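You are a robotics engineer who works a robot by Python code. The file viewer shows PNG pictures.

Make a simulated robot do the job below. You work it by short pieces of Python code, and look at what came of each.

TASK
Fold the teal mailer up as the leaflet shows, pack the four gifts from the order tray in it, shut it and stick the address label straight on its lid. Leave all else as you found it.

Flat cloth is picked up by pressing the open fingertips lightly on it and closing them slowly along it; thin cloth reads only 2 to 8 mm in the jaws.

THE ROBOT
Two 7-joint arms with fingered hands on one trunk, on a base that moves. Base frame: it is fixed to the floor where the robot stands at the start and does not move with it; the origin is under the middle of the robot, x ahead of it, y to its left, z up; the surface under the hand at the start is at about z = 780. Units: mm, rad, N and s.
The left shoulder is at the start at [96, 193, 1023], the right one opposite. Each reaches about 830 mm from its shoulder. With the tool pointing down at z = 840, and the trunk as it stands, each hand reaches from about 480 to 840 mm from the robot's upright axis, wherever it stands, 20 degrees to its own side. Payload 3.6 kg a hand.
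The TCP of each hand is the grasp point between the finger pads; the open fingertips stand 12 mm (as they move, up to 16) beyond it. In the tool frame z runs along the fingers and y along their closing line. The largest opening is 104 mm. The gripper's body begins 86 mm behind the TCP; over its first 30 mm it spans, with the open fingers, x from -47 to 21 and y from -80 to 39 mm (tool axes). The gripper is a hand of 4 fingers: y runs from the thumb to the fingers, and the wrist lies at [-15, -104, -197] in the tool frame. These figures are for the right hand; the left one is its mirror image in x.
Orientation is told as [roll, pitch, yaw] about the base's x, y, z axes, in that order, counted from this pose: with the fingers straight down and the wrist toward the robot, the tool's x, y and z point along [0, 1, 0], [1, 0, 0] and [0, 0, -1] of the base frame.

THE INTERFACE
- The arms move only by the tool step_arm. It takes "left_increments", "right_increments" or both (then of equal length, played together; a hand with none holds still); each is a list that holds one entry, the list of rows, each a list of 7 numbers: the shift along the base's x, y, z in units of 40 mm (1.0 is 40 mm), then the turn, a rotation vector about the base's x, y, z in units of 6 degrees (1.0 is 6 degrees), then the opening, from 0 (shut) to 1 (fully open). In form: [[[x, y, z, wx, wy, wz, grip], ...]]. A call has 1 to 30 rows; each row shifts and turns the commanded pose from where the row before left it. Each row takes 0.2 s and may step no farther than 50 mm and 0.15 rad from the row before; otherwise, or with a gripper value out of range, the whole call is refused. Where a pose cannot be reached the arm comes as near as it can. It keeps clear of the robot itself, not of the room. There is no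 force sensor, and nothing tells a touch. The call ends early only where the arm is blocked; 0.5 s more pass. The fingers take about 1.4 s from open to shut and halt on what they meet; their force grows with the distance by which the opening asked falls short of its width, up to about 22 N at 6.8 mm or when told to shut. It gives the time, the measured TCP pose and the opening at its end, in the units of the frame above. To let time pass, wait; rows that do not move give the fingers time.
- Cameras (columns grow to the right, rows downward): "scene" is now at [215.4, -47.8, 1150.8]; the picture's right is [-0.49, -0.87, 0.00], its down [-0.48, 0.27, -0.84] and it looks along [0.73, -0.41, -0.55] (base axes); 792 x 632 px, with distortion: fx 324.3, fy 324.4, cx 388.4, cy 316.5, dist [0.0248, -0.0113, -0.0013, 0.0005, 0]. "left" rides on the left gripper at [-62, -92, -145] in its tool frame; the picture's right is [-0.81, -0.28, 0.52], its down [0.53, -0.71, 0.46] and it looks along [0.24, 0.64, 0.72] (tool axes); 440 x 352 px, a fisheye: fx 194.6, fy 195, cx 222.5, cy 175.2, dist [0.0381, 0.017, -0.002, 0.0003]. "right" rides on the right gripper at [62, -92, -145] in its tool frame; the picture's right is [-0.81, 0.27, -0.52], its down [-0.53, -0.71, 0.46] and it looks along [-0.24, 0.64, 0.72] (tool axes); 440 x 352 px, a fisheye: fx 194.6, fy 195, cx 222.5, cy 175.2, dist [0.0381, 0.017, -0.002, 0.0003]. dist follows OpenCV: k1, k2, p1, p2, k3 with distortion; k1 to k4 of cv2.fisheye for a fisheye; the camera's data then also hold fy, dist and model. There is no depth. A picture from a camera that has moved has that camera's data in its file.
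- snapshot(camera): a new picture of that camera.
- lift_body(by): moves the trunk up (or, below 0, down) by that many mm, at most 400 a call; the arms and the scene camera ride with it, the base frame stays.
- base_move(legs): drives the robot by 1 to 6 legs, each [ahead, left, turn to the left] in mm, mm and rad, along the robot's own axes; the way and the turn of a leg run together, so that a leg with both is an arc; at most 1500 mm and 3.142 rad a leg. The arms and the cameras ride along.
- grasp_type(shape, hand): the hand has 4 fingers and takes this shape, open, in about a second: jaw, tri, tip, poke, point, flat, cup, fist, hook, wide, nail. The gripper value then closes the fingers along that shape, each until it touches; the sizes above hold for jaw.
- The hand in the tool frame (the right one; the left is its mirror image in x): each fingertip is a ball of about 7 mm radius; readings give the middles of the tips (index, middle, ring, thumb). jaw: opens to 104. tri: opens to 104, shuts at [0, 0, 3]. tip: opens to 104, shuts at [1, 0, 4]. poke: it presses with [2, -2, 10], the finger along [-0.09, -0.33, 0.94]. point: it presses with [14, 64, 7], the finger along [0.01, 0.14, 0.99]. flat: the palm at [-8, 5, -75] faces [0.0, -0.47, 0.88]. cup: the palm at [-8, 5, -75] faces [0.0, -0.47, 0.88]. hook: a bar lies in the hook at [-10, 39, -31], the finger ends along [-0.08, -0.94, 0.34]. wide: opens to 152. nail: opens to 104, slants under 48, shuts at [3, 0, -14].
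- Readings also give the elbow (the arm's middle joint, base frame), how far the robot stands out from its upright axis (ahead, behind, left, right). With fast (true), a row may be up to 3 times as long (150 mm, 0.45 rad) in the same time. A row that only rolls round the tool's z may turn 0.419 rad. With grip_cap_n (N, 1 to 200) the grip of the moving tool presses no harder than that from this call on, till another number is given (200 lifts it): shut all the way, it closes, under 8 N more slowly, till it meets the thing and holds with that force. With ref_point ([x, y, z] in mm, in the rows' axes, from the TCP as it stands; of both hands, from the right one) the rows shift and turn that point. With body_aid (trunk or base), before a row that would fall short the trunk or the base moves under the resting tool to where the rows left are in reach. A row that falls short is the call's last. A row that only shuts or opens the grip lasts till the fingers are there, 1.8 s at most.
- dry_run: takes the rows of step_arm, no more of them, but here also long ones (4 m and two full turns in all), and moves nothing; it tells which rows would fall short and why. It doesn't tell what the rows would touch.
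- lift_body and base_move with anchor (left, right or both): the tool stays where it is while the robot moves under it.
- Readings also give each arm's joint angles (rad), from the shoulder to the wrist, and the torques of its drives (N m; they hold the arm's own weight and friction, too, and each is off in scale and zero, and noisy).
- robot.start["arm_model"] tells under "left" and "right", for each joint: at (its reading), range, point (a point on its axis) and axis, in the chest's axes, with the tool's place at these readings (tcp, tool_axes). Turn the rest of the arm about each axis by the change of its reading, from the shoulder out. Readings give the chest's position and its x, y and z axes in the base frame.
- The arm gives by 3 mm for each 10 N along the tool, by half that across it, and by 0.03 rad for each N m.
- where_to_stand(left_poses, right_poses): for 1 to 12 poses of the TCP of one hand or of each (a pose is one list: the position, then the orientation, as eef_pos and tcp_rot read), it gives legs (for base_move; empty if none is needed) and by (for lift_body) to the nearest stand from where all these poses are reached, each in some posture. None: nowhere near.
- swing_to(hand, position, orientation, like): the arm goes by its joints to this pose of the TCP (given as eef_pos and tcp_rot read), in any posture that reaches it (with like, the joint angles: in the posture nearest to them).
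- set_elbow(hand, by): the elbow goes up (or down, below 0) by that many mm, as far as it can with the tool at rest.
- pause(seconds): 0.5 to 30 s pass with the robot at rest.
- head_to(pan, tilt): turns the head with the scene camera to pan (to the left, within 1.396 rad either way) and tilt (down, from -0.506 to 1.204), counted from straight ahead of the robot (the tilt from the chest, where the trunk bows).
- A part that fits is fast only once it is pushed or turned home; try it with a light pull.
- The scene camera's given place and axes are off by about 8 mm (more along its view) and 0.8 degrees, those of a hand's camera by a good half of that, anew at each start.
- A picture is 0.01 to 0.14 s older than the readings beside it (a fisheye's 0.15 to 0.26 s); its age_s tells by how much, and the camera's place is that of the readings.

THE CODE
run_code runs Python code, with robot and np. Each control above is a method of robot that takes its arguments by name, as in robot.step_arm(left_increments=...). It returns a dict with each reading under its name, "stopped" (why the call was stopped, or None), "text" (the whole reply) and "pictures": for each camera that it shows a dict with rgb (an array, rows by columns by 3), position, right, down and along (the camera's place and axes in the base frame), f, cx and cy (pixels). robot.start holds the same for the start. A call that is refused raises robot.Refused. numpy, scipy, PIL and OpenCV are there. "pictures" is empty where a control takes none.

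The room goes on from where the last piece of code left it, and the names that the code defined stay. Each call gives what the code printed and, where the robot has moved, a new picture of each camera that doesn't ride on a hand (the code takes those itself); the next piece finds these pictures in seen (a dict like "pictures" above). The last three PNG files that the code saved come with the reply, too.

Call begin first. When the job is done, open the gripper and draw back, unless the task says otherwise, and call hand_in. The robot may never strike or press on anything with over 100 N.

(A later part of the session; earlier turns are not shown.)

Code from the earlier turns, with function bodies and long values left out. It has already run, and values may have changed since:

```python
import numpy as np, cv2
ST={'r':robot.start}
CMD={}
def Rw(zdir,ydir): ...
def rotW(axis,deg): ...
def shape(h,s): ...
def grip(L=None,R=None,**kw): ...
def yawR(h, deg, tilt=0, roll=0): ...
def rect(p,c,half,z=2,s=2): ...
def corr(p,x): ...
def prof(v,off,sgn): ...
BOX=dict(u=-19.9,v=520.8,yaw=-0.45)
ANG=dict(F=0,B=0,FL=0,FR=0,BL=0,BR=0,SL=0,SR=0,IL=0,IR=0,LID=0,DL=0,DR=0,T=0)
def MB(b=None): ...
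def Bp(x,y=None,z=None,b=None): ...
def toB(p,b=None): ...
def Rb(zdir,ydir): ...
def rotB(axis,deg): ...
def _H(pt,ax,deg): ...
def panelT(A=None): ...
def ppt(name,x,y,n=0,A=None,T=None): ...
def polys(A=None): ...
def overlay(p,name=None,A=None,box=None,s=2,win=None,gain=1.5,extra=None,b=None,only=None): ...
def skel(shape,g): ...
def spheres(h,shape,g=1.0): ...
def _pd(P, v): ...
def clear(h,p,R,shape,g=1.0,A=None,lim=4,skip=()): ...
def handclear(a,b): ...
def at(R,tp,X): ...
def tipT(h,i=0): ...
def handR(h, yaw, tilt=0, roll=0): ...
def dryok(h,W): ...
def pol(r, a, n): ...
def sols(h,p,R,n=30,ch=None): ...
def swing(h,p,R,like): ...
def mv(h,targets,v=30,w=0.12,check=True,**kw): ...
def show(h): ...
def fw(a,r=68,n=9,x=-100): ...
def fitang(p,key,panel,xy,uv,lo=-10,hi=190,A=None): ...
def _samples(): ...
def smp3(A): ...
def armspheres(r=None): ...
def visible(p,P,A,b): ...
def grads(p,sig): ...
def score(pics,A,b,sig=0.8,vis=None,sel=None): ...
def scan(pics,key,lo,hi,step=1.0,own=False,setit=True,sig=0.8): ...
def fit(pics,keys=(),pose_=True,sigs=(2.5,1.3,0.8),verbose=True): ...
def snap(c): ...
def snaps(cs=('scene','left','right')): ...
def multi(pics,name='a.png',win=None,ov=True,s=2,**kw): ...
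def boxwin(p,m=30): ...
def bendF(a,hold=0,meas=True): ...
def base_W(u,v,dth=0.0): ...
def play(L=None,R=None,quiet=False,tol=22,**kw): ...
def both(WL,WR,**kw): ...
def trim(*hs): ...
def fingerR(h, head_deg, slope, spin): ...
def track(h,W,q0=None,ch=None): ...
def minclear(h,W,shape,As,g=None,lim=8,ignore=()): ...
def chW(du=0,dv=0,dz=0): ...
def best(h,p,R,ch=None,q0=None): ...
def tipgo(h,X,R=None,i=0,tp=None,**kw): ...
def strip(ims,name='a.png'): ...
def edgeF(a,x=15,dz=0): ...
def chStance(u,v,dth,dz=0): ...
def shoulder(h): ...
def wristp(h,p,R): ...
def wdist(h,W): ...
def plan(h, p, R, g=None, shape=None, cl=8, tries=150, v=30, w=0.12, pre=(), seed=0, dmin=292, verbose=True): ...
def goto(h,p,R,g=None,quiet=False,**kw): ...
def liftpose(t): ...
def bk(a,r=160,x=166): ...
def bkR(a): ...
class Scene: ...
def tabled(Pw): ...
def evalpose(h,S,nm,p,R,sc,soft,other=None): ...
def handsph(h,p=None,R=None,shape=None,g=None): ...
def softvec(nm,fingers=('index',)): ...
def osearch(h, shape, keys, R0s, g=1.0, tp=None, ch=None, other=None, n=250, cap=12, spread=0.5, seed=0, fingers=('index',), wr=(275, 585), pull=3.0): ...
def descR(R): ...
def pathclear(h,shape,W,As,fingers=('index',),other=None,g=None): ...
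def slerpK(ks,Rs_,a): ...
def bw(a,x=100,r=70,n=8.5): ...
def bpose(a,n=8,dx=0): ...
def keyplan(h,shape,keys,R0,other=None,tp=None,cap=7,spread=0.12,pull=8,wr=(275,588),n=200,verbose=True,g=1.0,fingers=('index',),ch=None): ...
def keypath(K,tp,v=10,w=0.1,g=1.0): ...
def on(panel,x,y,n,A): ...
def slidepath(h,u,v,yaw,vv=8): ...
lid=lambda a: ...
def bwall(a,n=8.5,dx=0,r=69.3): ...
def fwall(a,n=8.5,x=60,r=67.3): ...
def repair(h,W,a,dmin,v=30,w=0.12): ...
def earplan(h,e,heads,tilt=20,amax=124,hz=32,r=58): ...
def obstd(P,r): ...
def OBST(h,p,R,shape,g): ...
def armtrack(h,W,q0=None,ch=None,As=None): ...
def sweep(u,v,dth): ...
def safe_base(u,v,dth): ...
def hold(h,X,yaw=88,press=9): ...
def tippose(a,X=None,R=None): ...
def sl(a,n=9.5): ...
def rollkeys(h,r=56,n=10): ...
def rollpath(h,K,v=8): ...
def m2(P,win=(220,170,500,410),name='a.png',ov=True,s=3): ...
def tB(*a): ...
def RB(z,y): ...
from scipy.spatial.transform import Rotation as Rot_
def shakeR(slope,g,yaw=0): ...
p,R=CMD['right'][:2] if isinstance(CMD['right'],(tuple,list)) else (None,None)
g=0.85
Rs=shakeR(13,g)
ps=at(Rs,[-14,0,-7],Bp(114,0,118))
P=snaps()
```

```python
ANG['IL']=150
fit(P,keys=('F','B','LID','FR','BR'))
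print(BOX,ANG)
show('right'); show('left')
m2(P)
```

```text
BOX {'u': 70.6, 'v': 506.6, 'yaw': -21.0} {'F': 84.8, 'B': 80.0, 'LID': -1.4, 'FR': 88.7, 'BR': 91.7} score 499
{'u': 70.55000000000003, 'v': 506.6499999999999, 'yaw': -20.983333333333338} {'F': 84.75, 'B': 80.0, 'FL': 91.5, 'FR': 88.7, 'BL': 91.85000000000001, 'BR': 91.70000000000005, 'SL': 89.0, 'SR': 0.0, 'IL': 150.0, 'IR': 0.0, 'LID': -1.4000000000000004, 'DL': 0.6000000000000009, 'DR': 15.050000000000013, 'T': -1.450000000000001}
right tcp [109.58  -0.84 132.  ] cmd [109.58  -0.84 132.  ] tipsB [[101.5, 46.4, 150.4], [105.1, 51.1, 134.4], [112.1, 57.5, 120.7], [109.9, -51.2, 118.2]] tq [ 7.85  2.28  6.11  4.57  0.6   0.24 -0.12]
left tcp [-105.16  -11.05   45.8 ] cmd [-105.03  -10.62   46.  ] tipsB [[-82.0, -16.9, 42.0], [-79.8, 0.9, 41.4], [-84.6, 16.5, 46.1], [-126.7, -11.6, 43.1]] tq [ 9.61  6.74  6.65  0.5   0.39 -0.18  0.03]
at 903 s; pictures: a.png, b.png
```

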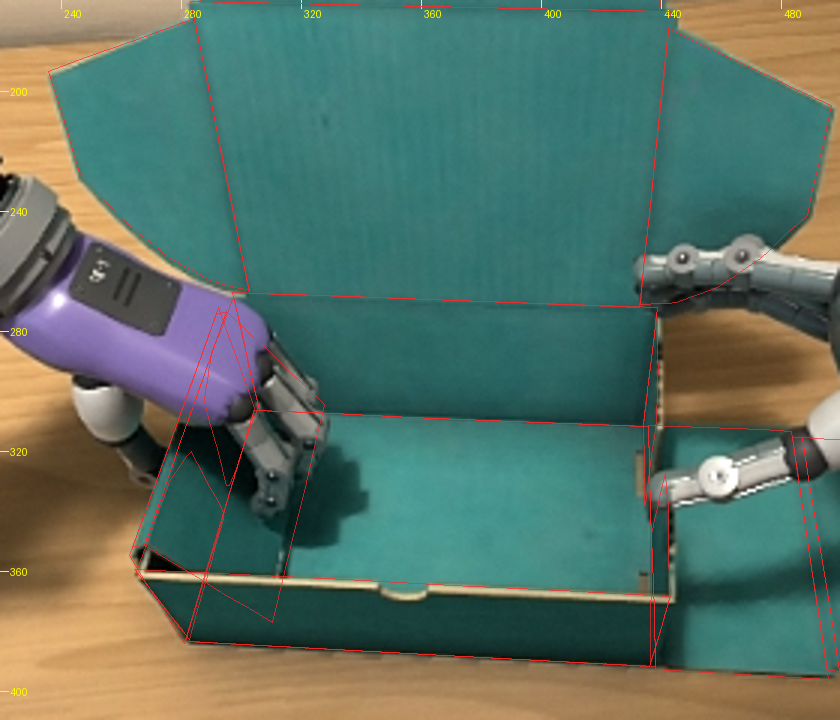

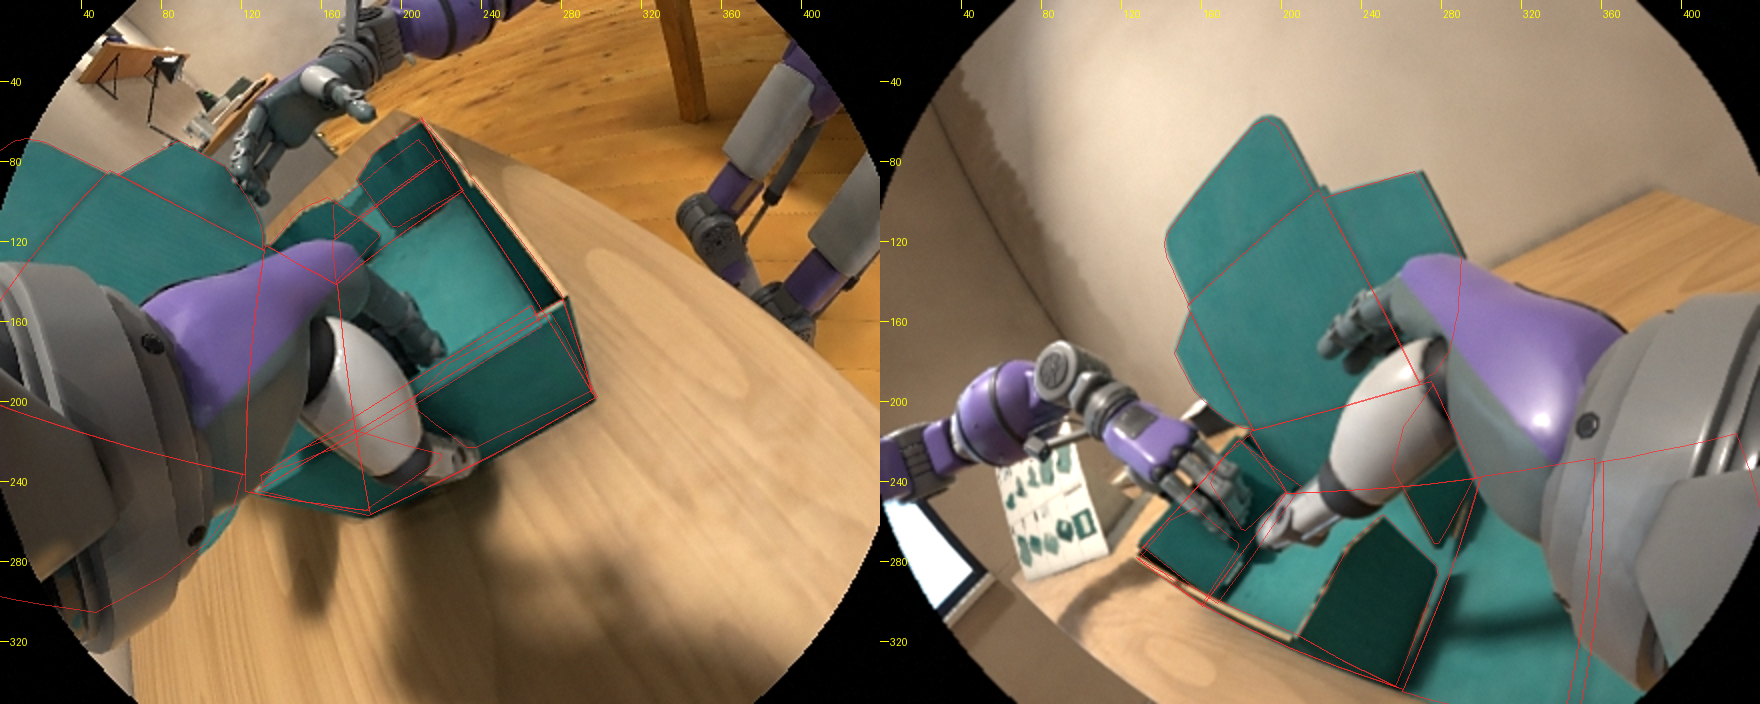

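```python
p,R=CMD['right'][:2]; pB=toB(p)
mv('right',[(Bp(pB+np.array([-6,-1,-22])),R,0.85)],v=8,quiet=True)
show('right')
mv('right',[(Bp(pB+np.array([-6,-1,-30])),R,0.85)],v=3,quiet=True)
show('right')
P=snaps(); m2(P)
```

```text
right tcp [103.94  -1.9  107.  ] cmd [103.58  -1.84 110.  ] tipsB [[95.8, 45.3, 125.4], [99.4, 50.0, 109.4], [106.3, 56.4, 95.8], [104.4, -52.3, 93.1]] tq [ 7.85  2.03  5.53  4.95  0.52  0.24 -0.12]
right tcp [104.65  -2.63 101.9 ] cmd [103.58  -1.84 102.  ] tipsB [[96.5, 44.6, 120.3], [100.1, 49.3, 104.3], [107.0, 55.7, 90.7], [104.4, -53.5, 87.9]] tq [ 7.55  2.83  4.8   4.72  0.33  0.09 -0.13]
at 905 s; pictures: scene, a.png, b.png
```

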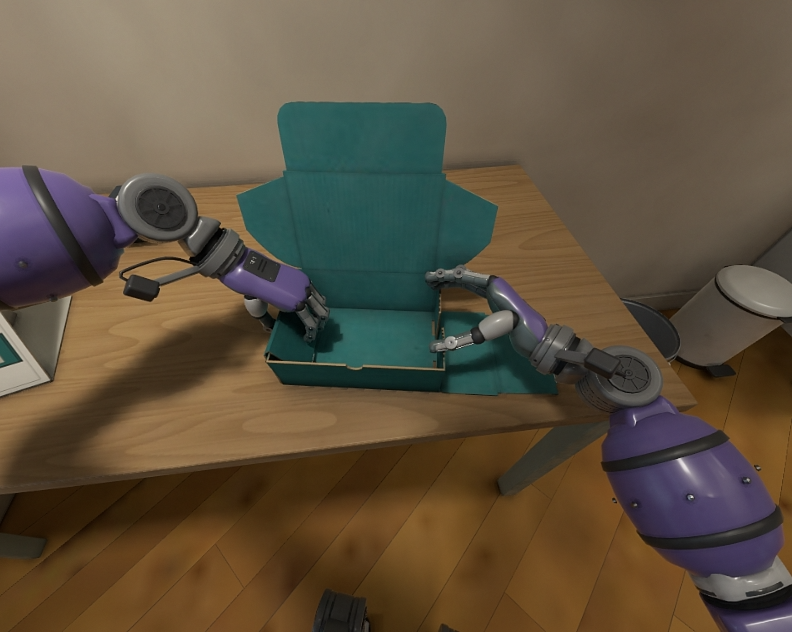

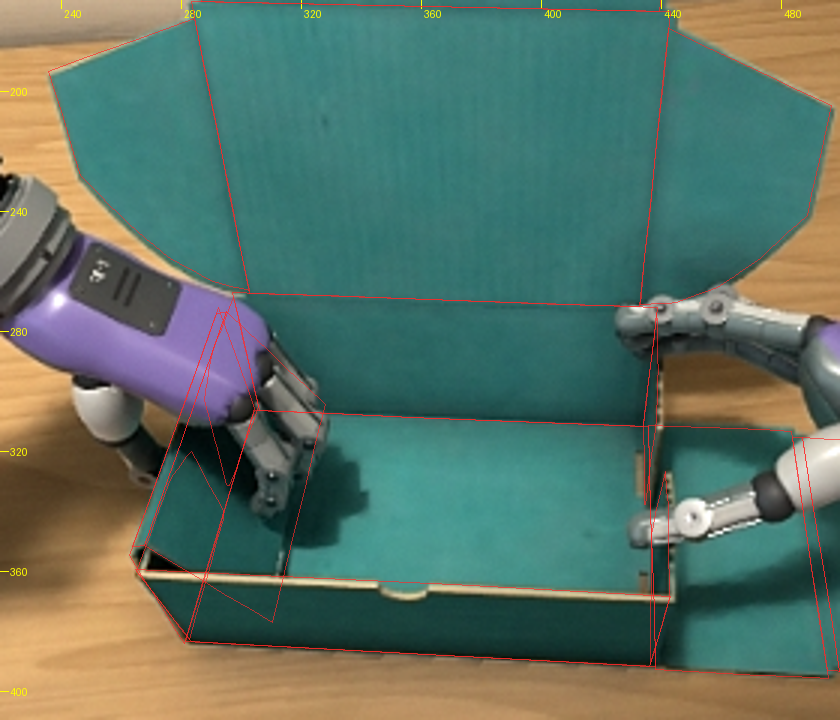

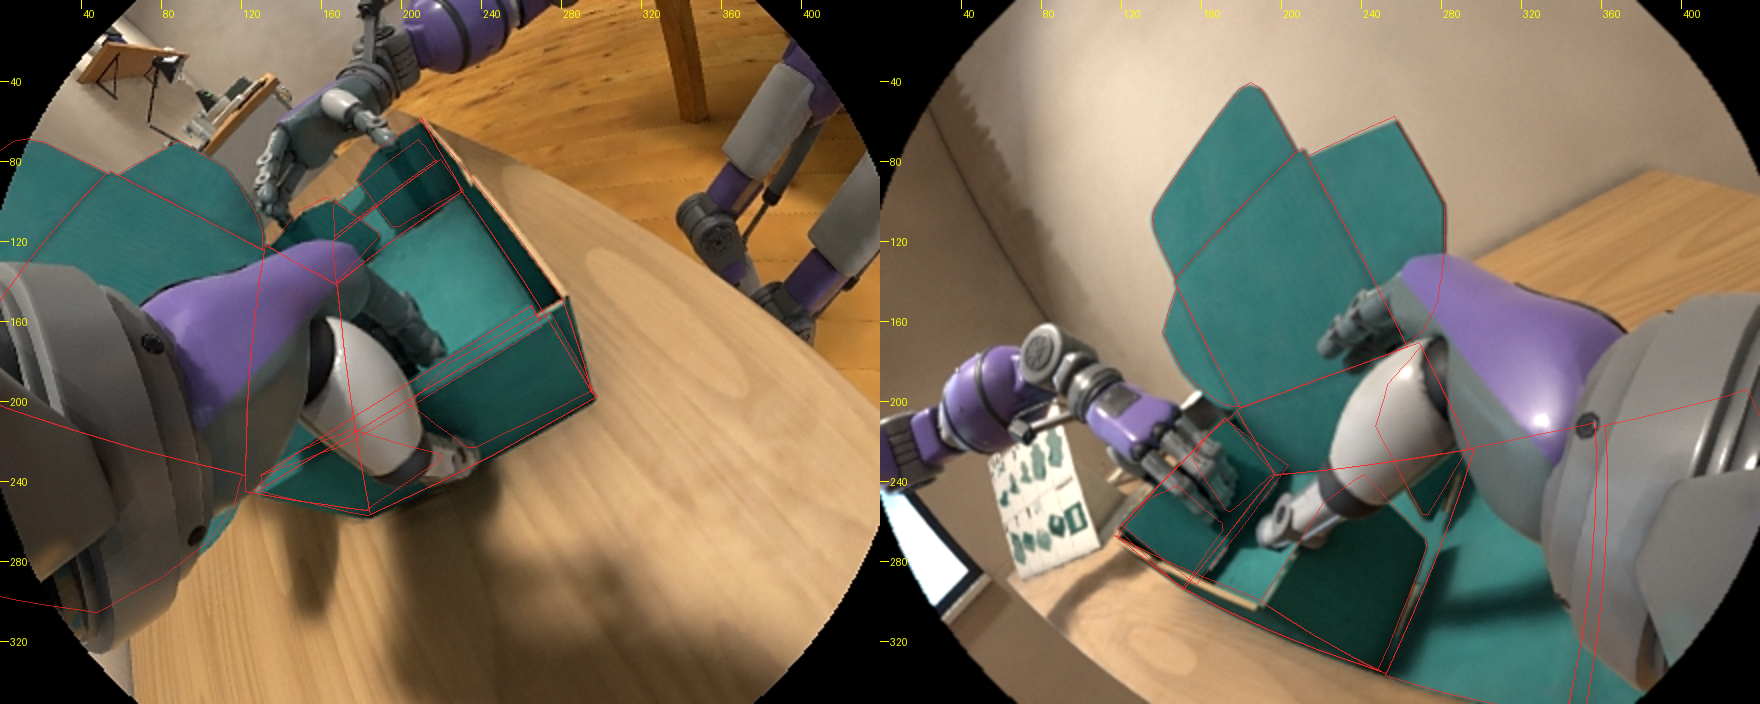

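```python
pL,RL=CMD['left'][:2]
mv('left',[(Bp(-100,-11,52),RL,0.43)],v=4,quiet=True)
p,R=CMD['right'][:2]; pB=toB(p)
W=[(Bp(pB+np.array([0,0,-2])),R,0.85),(Bp(pB+np.array([0,0,-4])),R,0.85)]
for k in range(1,6):
    W.append((Bp(pB+np.array([0,-0.4*k,-4-0.8*k])),R,0.85-0.038*k))
play(R=W)
show('right'); show('left')
P=snaps(); 
A0=dict(ANG); ANG.update(F=90,B=90,IL=137)
m2(P)
```

```text
right p [ 438.1 -588.9  874.2] err [0.13 0.34 0.2 ] rerr [-0.43 -0.42  0.13] w 54.2
right tcp [103.23  -3.92  94.2 ] cmd [103.58  -3.84  94.  ] tipsB [[96.0, 29.0, 108.4], [100.0, 35.5, 93.8], [106.6, 42.7, 81.2], [102.5, -33.2, 86.3]] tq [ 6.12  3.7   3.68  2.52 -0.23 -0.08 -0.15]
left tcp [-101.73  -12.28   51.4 ] cmd [-100.  -11.   52.] tipsB [[-71.9, -18.9, 45.3], [-71.4, -1.1, 46.1], [-72.2, 16.2, 51.9], [-131.7, -12.4, 47.9]] tq [ 9.89  6.75  6.57  0.46  0.46 -0.2  -0.03]
at 911 s; pictures: scene, a.png, b.png
```

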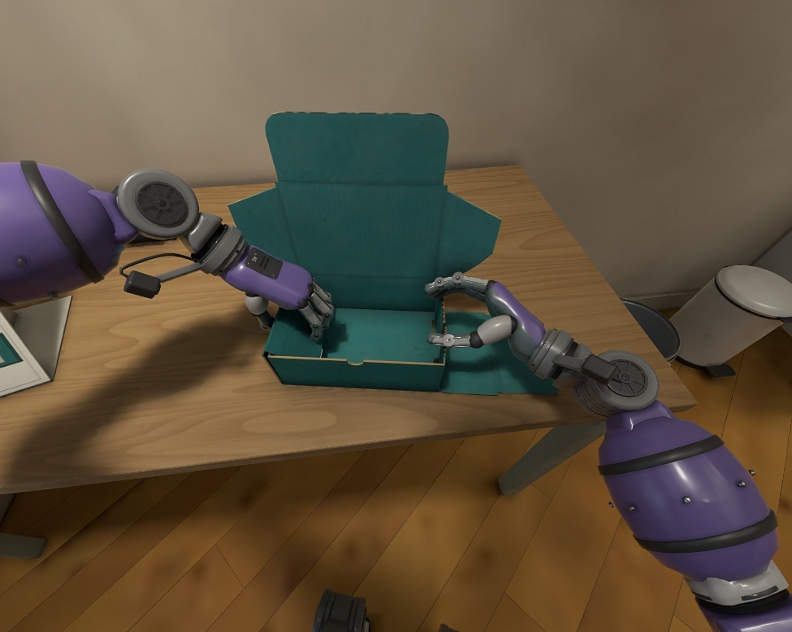

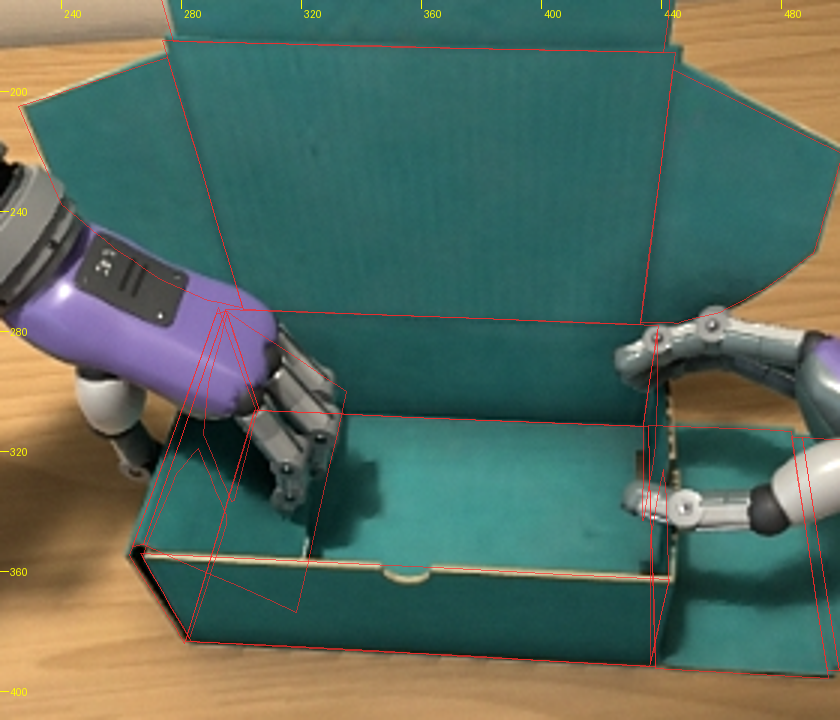

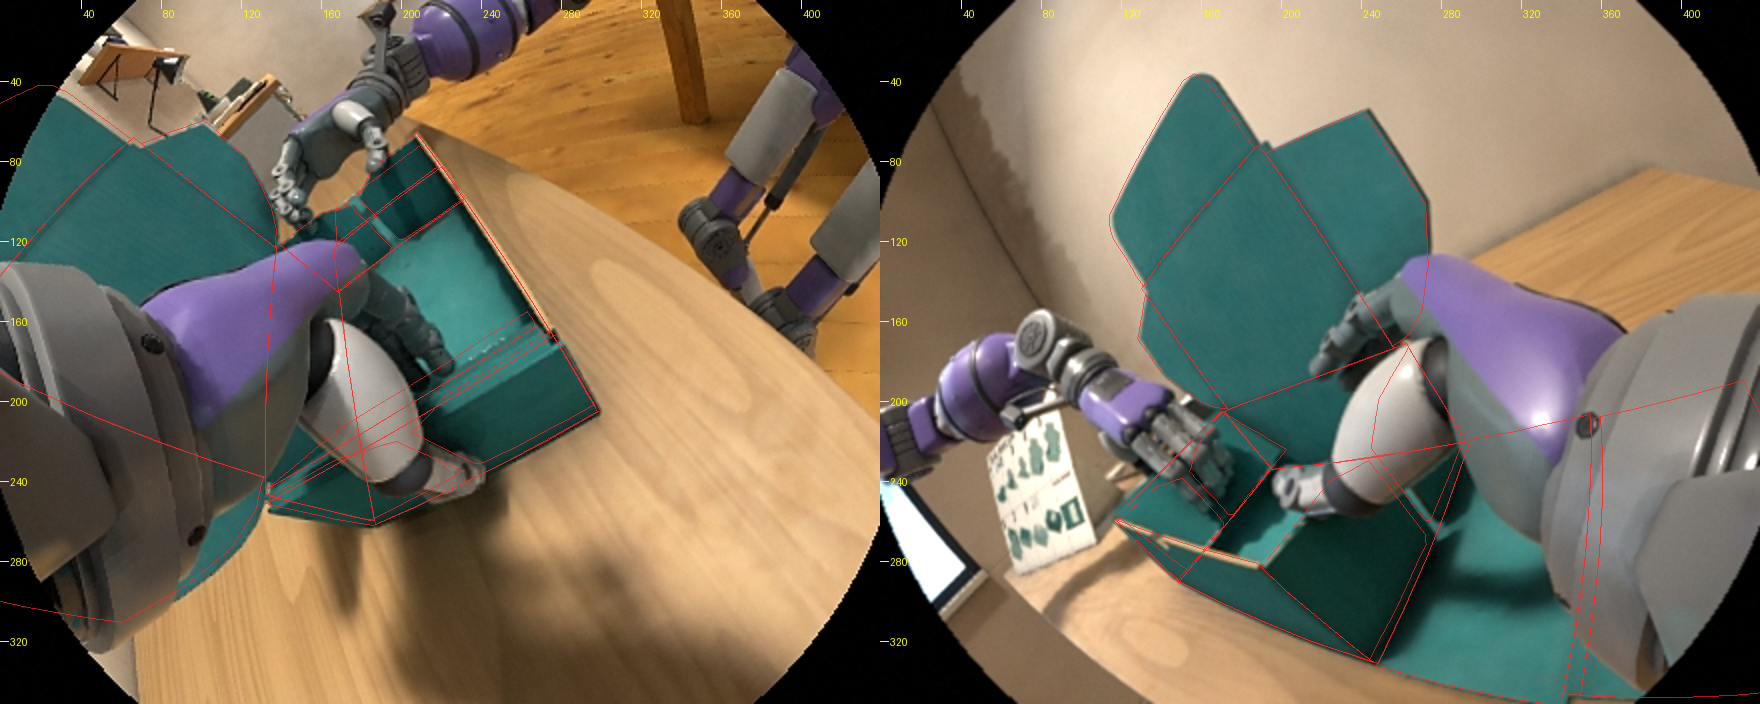

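```python
W=[]
for g,z in [(0.38,51),(0.33,49),(0.28,46),(0.23,43),(0.18,41),(0.13,40),(0.08,39)]:
    d=14+104*g
    W.append((Bp(min(-127.5+d/2,0) if g>0.12 else -115,-11,z),RL,g))
play(L=W)
show('left'); show('right')
P=snaps(); ANG.update(IL=180,SL=90)
m2(P)
```

```text
left p [ 551.2 -399.2  819.3] err [-0.43  3.19  0.3 ] rerr [ 0.05 -0.24  0.46] w 18.1
left tcp [-117.44  -13.11   39.3 ] cmd [-115.  -11.   39.] tipsB [[-105.0, -17.6, 37.0], [-104.3, -2.4, 36.9], [-103.7, 15.0, 39.1], [-125.3, -13.8, 39.4]] tq [ 9.94  6.11  6.85  1.32  0.79 -0.37  0.06]
right tcp [104.45  -3.24  93.8 ] cmd [103.58  -3.84  94.  ] tipsB [[97.1, 34.1, 109.9], [99.9, 39.2, 92.8], [108.1, 44.6, 80.8], [102.8, -41.4, 86.5]] tq [ 5.11  4.88  2.89  2.22 -0.49 -0.24 -0.28]
at 913 s; pictures: scene, a.png, b.png
```

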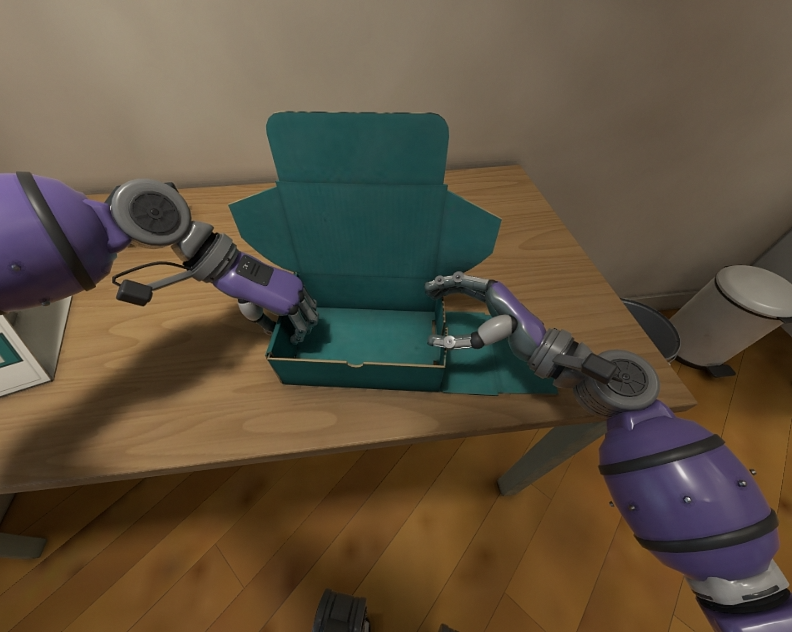

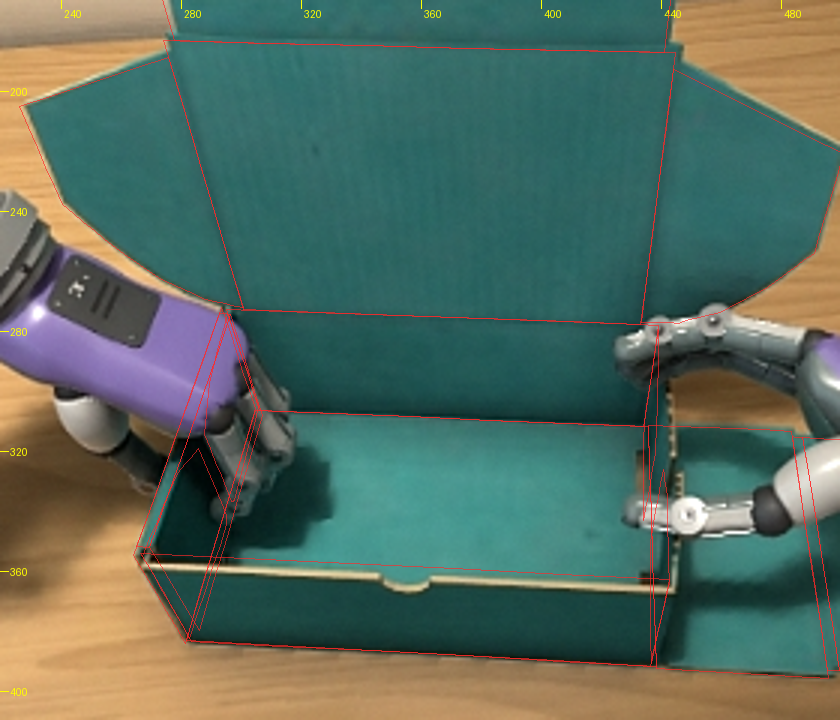

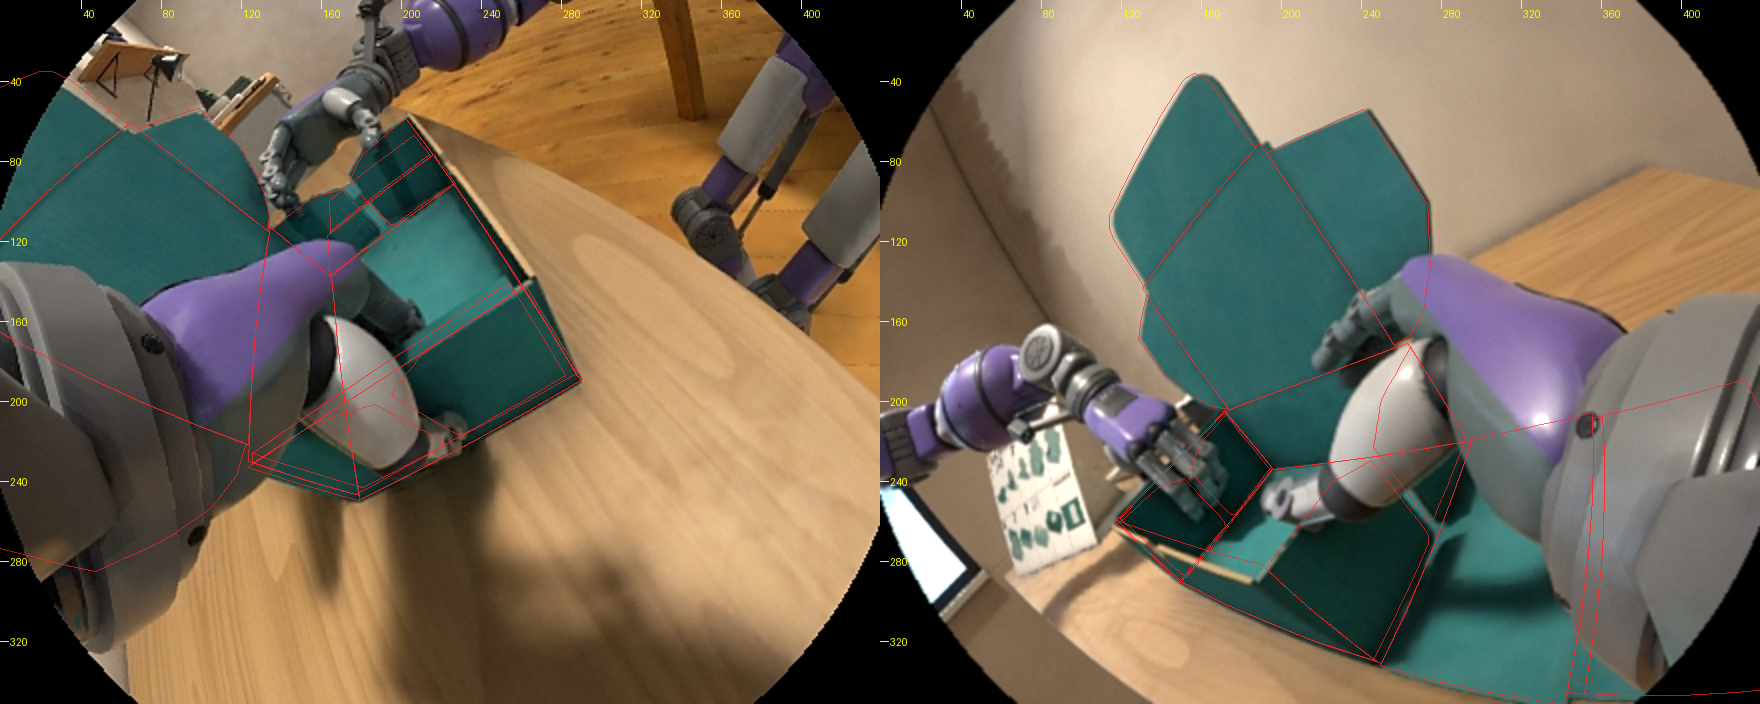

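```python
show('left'); print(ST['r']['left_width'],ST['r']['right_width'])
mv('left',[(Bp(-115,-11,38),RL,0.16)],v=4,quiet=True)
p,R=CMD['right'][:2]; pB=toB(p)
play(R=[(Bp(pB+np.array([0,1.5,0])),R,0.62),(Bp(pB+np.array([0,3,0])),R,0.62)])
mv('left',[(Bp(-115,-11,28),RL,0.16)],v=3,quiet=True)
grip(L=0.0)
robot.pause(seconds=5)
r=grip(L=0.0)
show('right'); show('left'); print(ST['r']['left_width'],ST['r']['right_width'])
P=snaps(); m2(P)
```

```text
left tcp [-117.44  -13.11   39.3 ] cmd [-115.  -11.   39.] tipsB [[-105.0, -17.6, 37.0], [-104.3, -2.4, 36.9], [-103.7, 15.0, 39.1], [-125.3, -13.8, 39.4]] tq [ 9.94  6.11  6.85  1.32  0.79 -0.37  0.06]
18.1 64.8
right p [ 439.2 -591.2  874.8] err [-1.28 -0.32  0.8 ] rerr [-0.45 -0.34  0.17] w 65.6
left p [ 551.3 -400.4  808.7] err [-0.33  1.99  0.7 ] rerr [ 0.19 -0.12  0.29] w 7.6
left p [ 551.  -400.7  808.8] err [-0.63  1.69  0.8 ] rerr [ 0.16 -0.17  0.18] w 7.3
right tcp [103.27  -1.62  95.2 ] cmd [103.58  -0.84  94.  ] tipsB [[95.9, 34.9, 109.7], [98.5, 38.9, 94.5], [106.4, 45.4, 82.4], [102.1, -36.9, 86.9]] tq [ 5.11  4.42  2.71  2.25 -0.5  -0.26 -0.23]
left tcp [-116.07  -12.45   28.8 ] cmd [-115.  -11.   28.] tipsB [[-105.1, -19.3, 24.1], [-104.6, -2.5, 25.9], [-104.2, 15.9, 28.6], [-123.6, -12.4, 26.8]] tq [10.24  6.09  7.25  1.07  0.8  -0.63  0.06]
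7.3 61.1
at 922 s; pictures: scene, a.png, b.png
```

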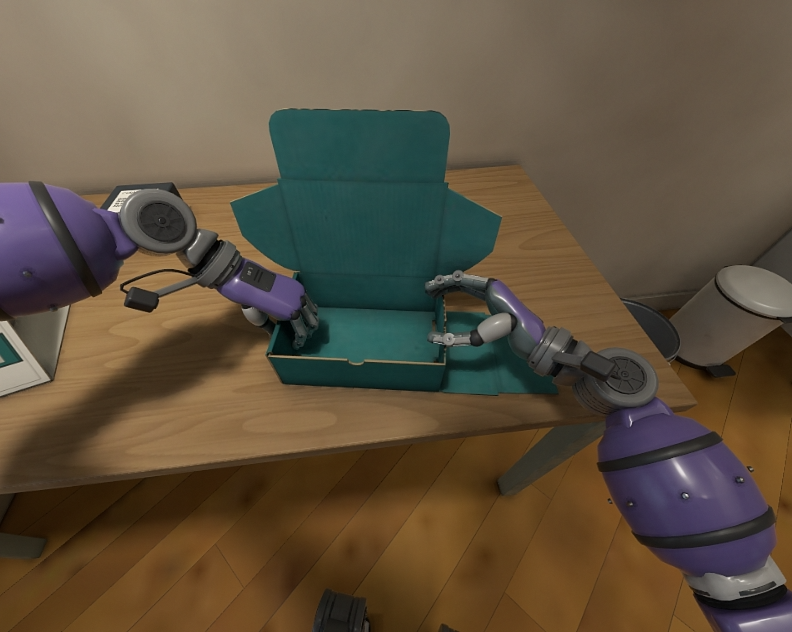

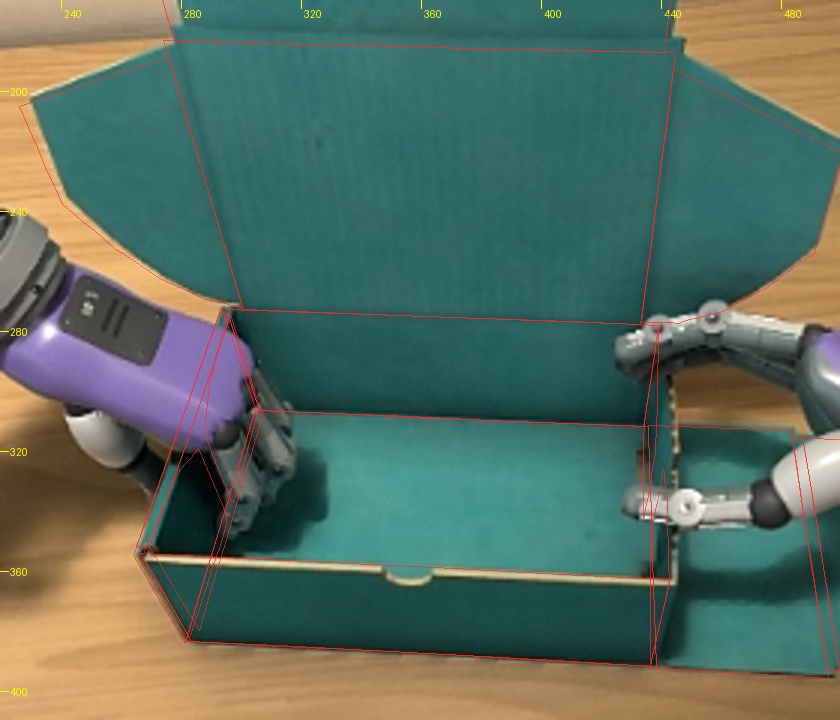

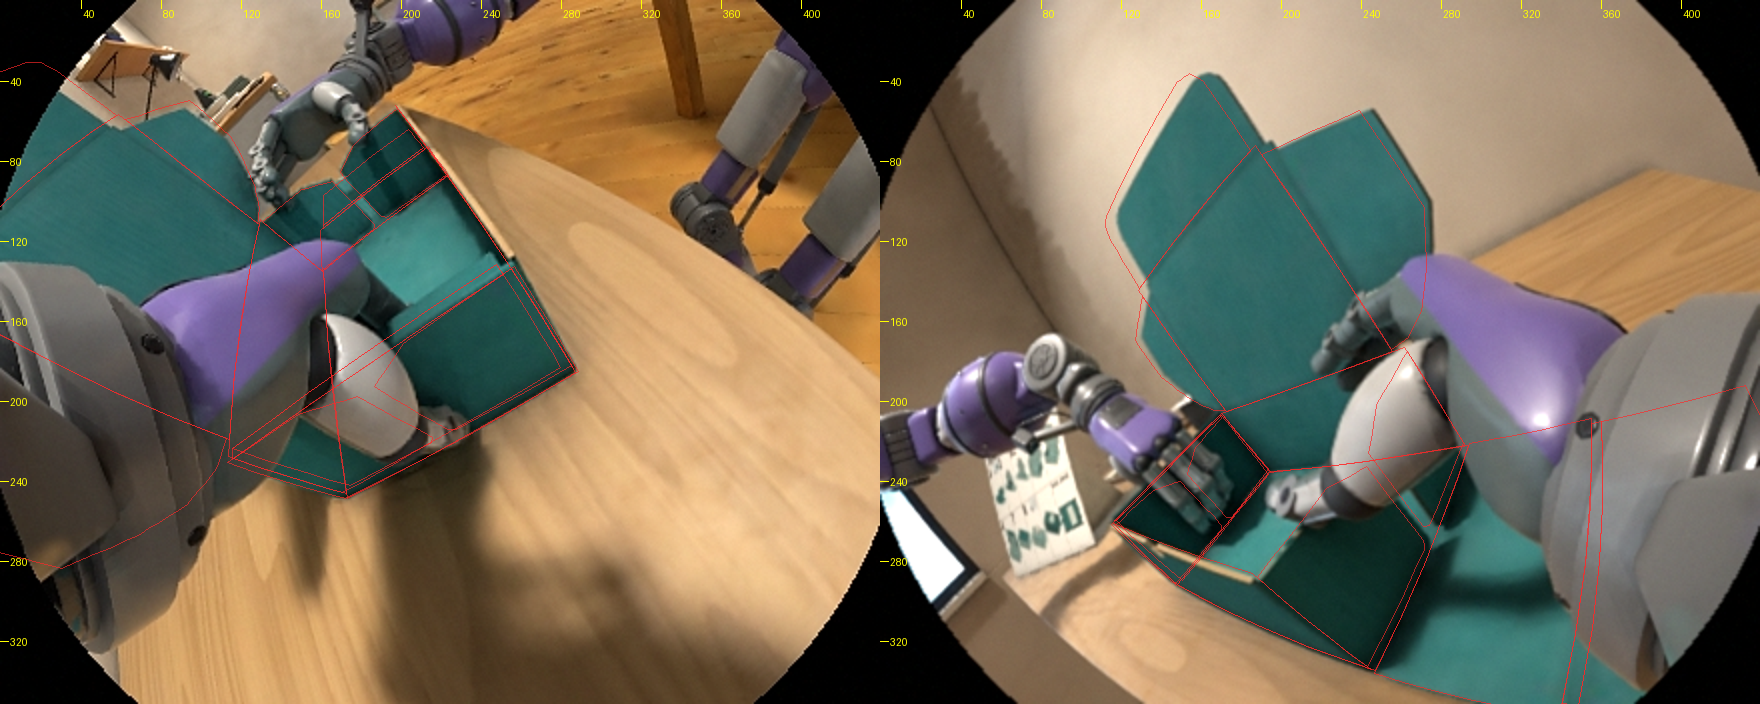

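```python
robot.pause(seconds=20)
play(L=[(Bp(-115,-11,28),RL,g) for g in (0.08,0.14,0.2,0.28,0.36)])
robot.pause(seconds=1)
grip(L=0.36)
show('left')
P=snaps(); m2(P,ov=False)
```

```text
left p [ 550.4 -401.5  807. ] err [-1.23  0.89 -1.  ] rerr [ 0.13 -0.22  0.35] w 38.4
left p [ 550.3 -401.5  806.9] err [-1.33  0.89 -1.1 ] rerr [ 0.13 -0.22  0.35] w 37.6
left tcp [-115.02  -12.6    26.9 ] cmd [-115.  -11.   28.] tipsB [[-89.2, -18.6, 23.3], [-88.9, -1.8, 22.4], [-89.1, 14.6, 26.7], [-141.4, -13.4, 23.7]] tq [ 9.88  7.49  6.85  0.47  0.39 -0.2   0.01]
at 946 s; pictures: scene, a.png, b.png
```

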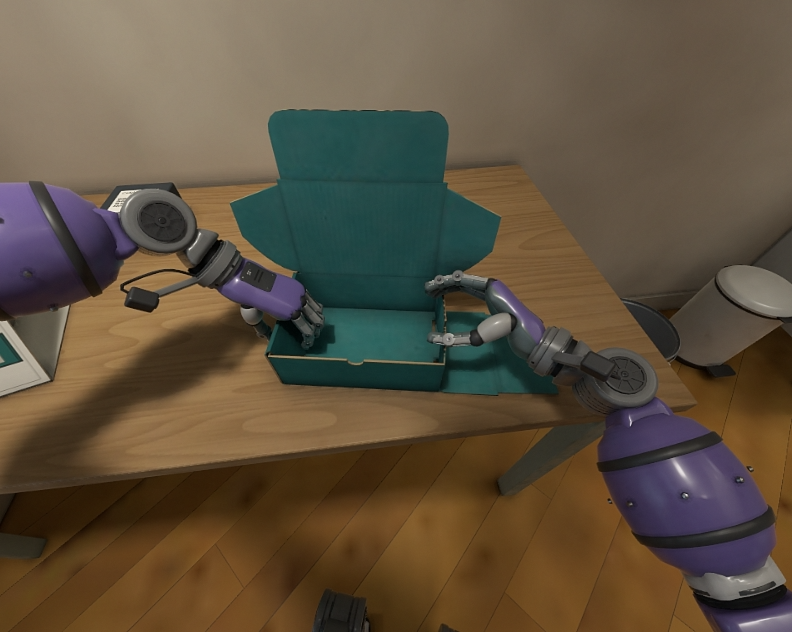

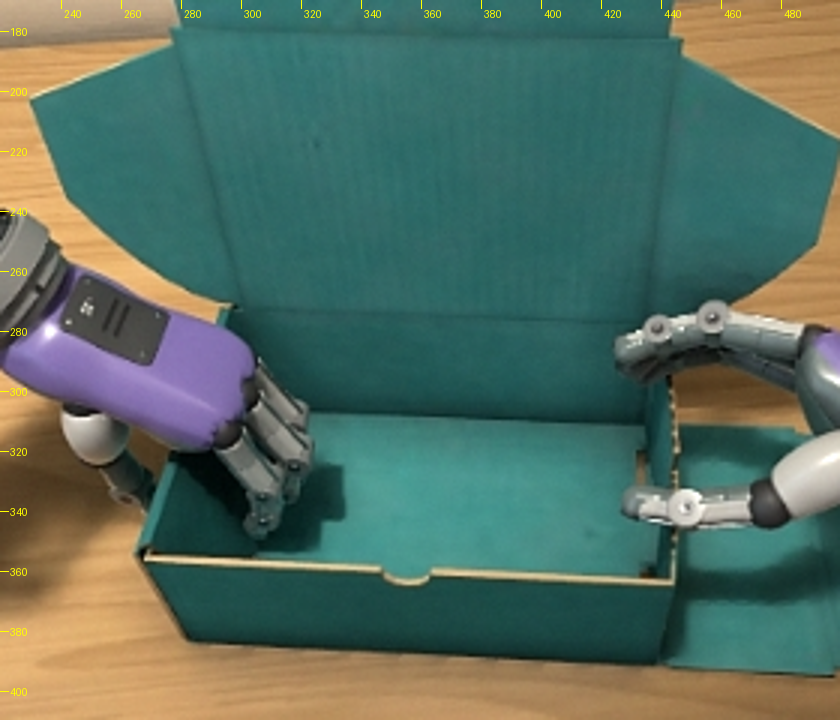

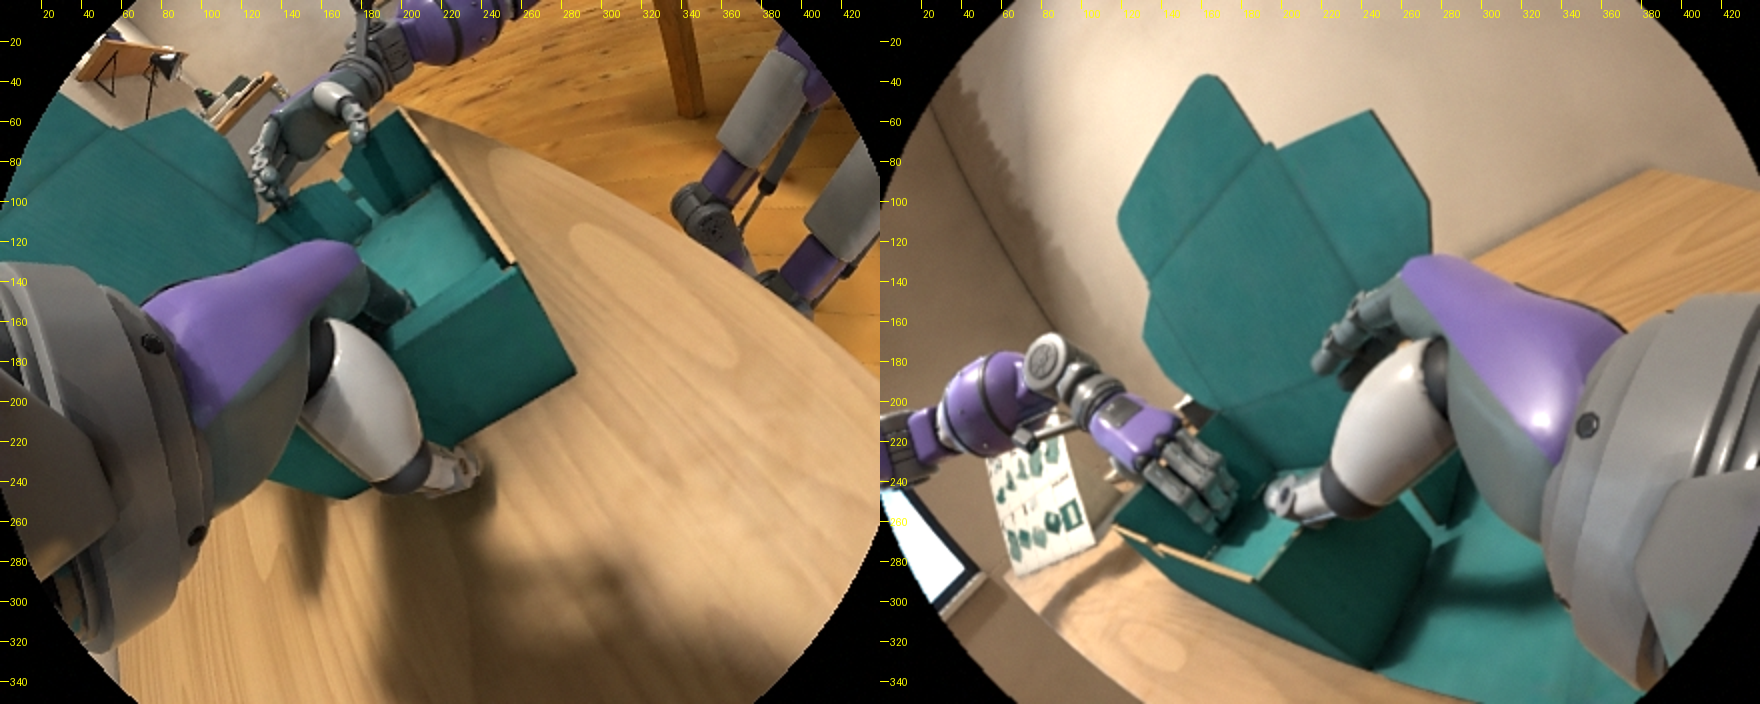

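```python
P0=P
play(L=[(Bp(-115,-11,28+4*k),RL,0.3) for k in range(1,6)],quiet=True)
play(L=[(Bp(-115,-11,48),RL,g) for g in (0.22,0.14,0.0)],quiet=True,grip_cap_n=10)
grip(L=0.0); show('left')
for z in (43,38,33,28,23):
    play(L=[(Bp(-115,-11,z+2.5),RL,0.0),(Bp(-115,-11,z),RL,0.0)],quiet=True); show('left'); print(ST['r']['left_width'])
P=snaps(); m2(P,ov=False)
```

```text
left p [ 551.3 -399.4  828.3] err [-0.33  2.99  0.3 ] rerr [ 0.13 -0.22  0.35] w 14.0
left tcp [-117.33  -12.91   48.3 ] cmd [-115.  -11.   48.] tipsB [[-105.6, -18.5, 44.2], [-104.7, -2.0, 45.0], [-102.3, 13.6, 48.8], [-125.2, -13.8, 47.7]] tq [ 9.87  6.57  6.95  0.5   0.52 -0.42  0.02]
left tcp [-116.7   -14.06   46.5 ] cmd [-115.  -11.   43.] tipsB [[-104.4, -21.2, 43.5], [-104.0, -3.1, 43.2], [-102.3, 13.2, 46.7], [-124.6, -14.9, 45.9]] tq [ 7.71  5.97  5.62 -0.59 -0.11 -0.49 -0.16]
13.6
left tcp [-116.    -13.48   42.1 ] cmd [-115.  -11.   38.] tipsB [[-103.7, -20.6, 39.1], [-103.3, -2.5, 38.8], [-101.6, 13.8, 42.3], [-123.9, -14.4, 41.5]] tq [ 6.78  5.74  4.64 -0.28 -0.11 -0.21 -0.1 ]
13.7
left tcp [-116.88  -12.5    36.8 ] cmd [-115.  -11.   33.] tipsB [[-104.6, -19.6, 33.9], [-104.2, -1.5, 33.5], [-102.5, 14.8, 37.0], [-124.8, -13.4, 36.2]] tq [ 6.36  5.88  4.26  0.26 -0.04  0.08 -0.04]
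13.7
left tcp [-117.5   -14.11   32.3 ] cmd [-115.  -11.   28.] tipsB [[-105.2, -21.2, 29.4], [-104.8, -3.1, 29.0], [-103.2, 13.2, 32.5], [-125.4, -15.0, 31.7]] tq [ 6.75  6.    4.6  -0.02 -0.08 -0.2  -0.12]
13.7
left tcp [-116.24  -12.2    26.9 ] cmd [-115.  -11.   23.] tipsB [[-104.7, -19.3, 24.0], [-104.0, -1.1, 24.3], [-101.9, 15.1, 27.1], [-124.1, -13.1, 26.3]] tq [ 6.23  6.24  4.18  0.55  0.06 -0.02 -0.02]
14.0
at 954 s; pictures: scene, a.png, b.png
```

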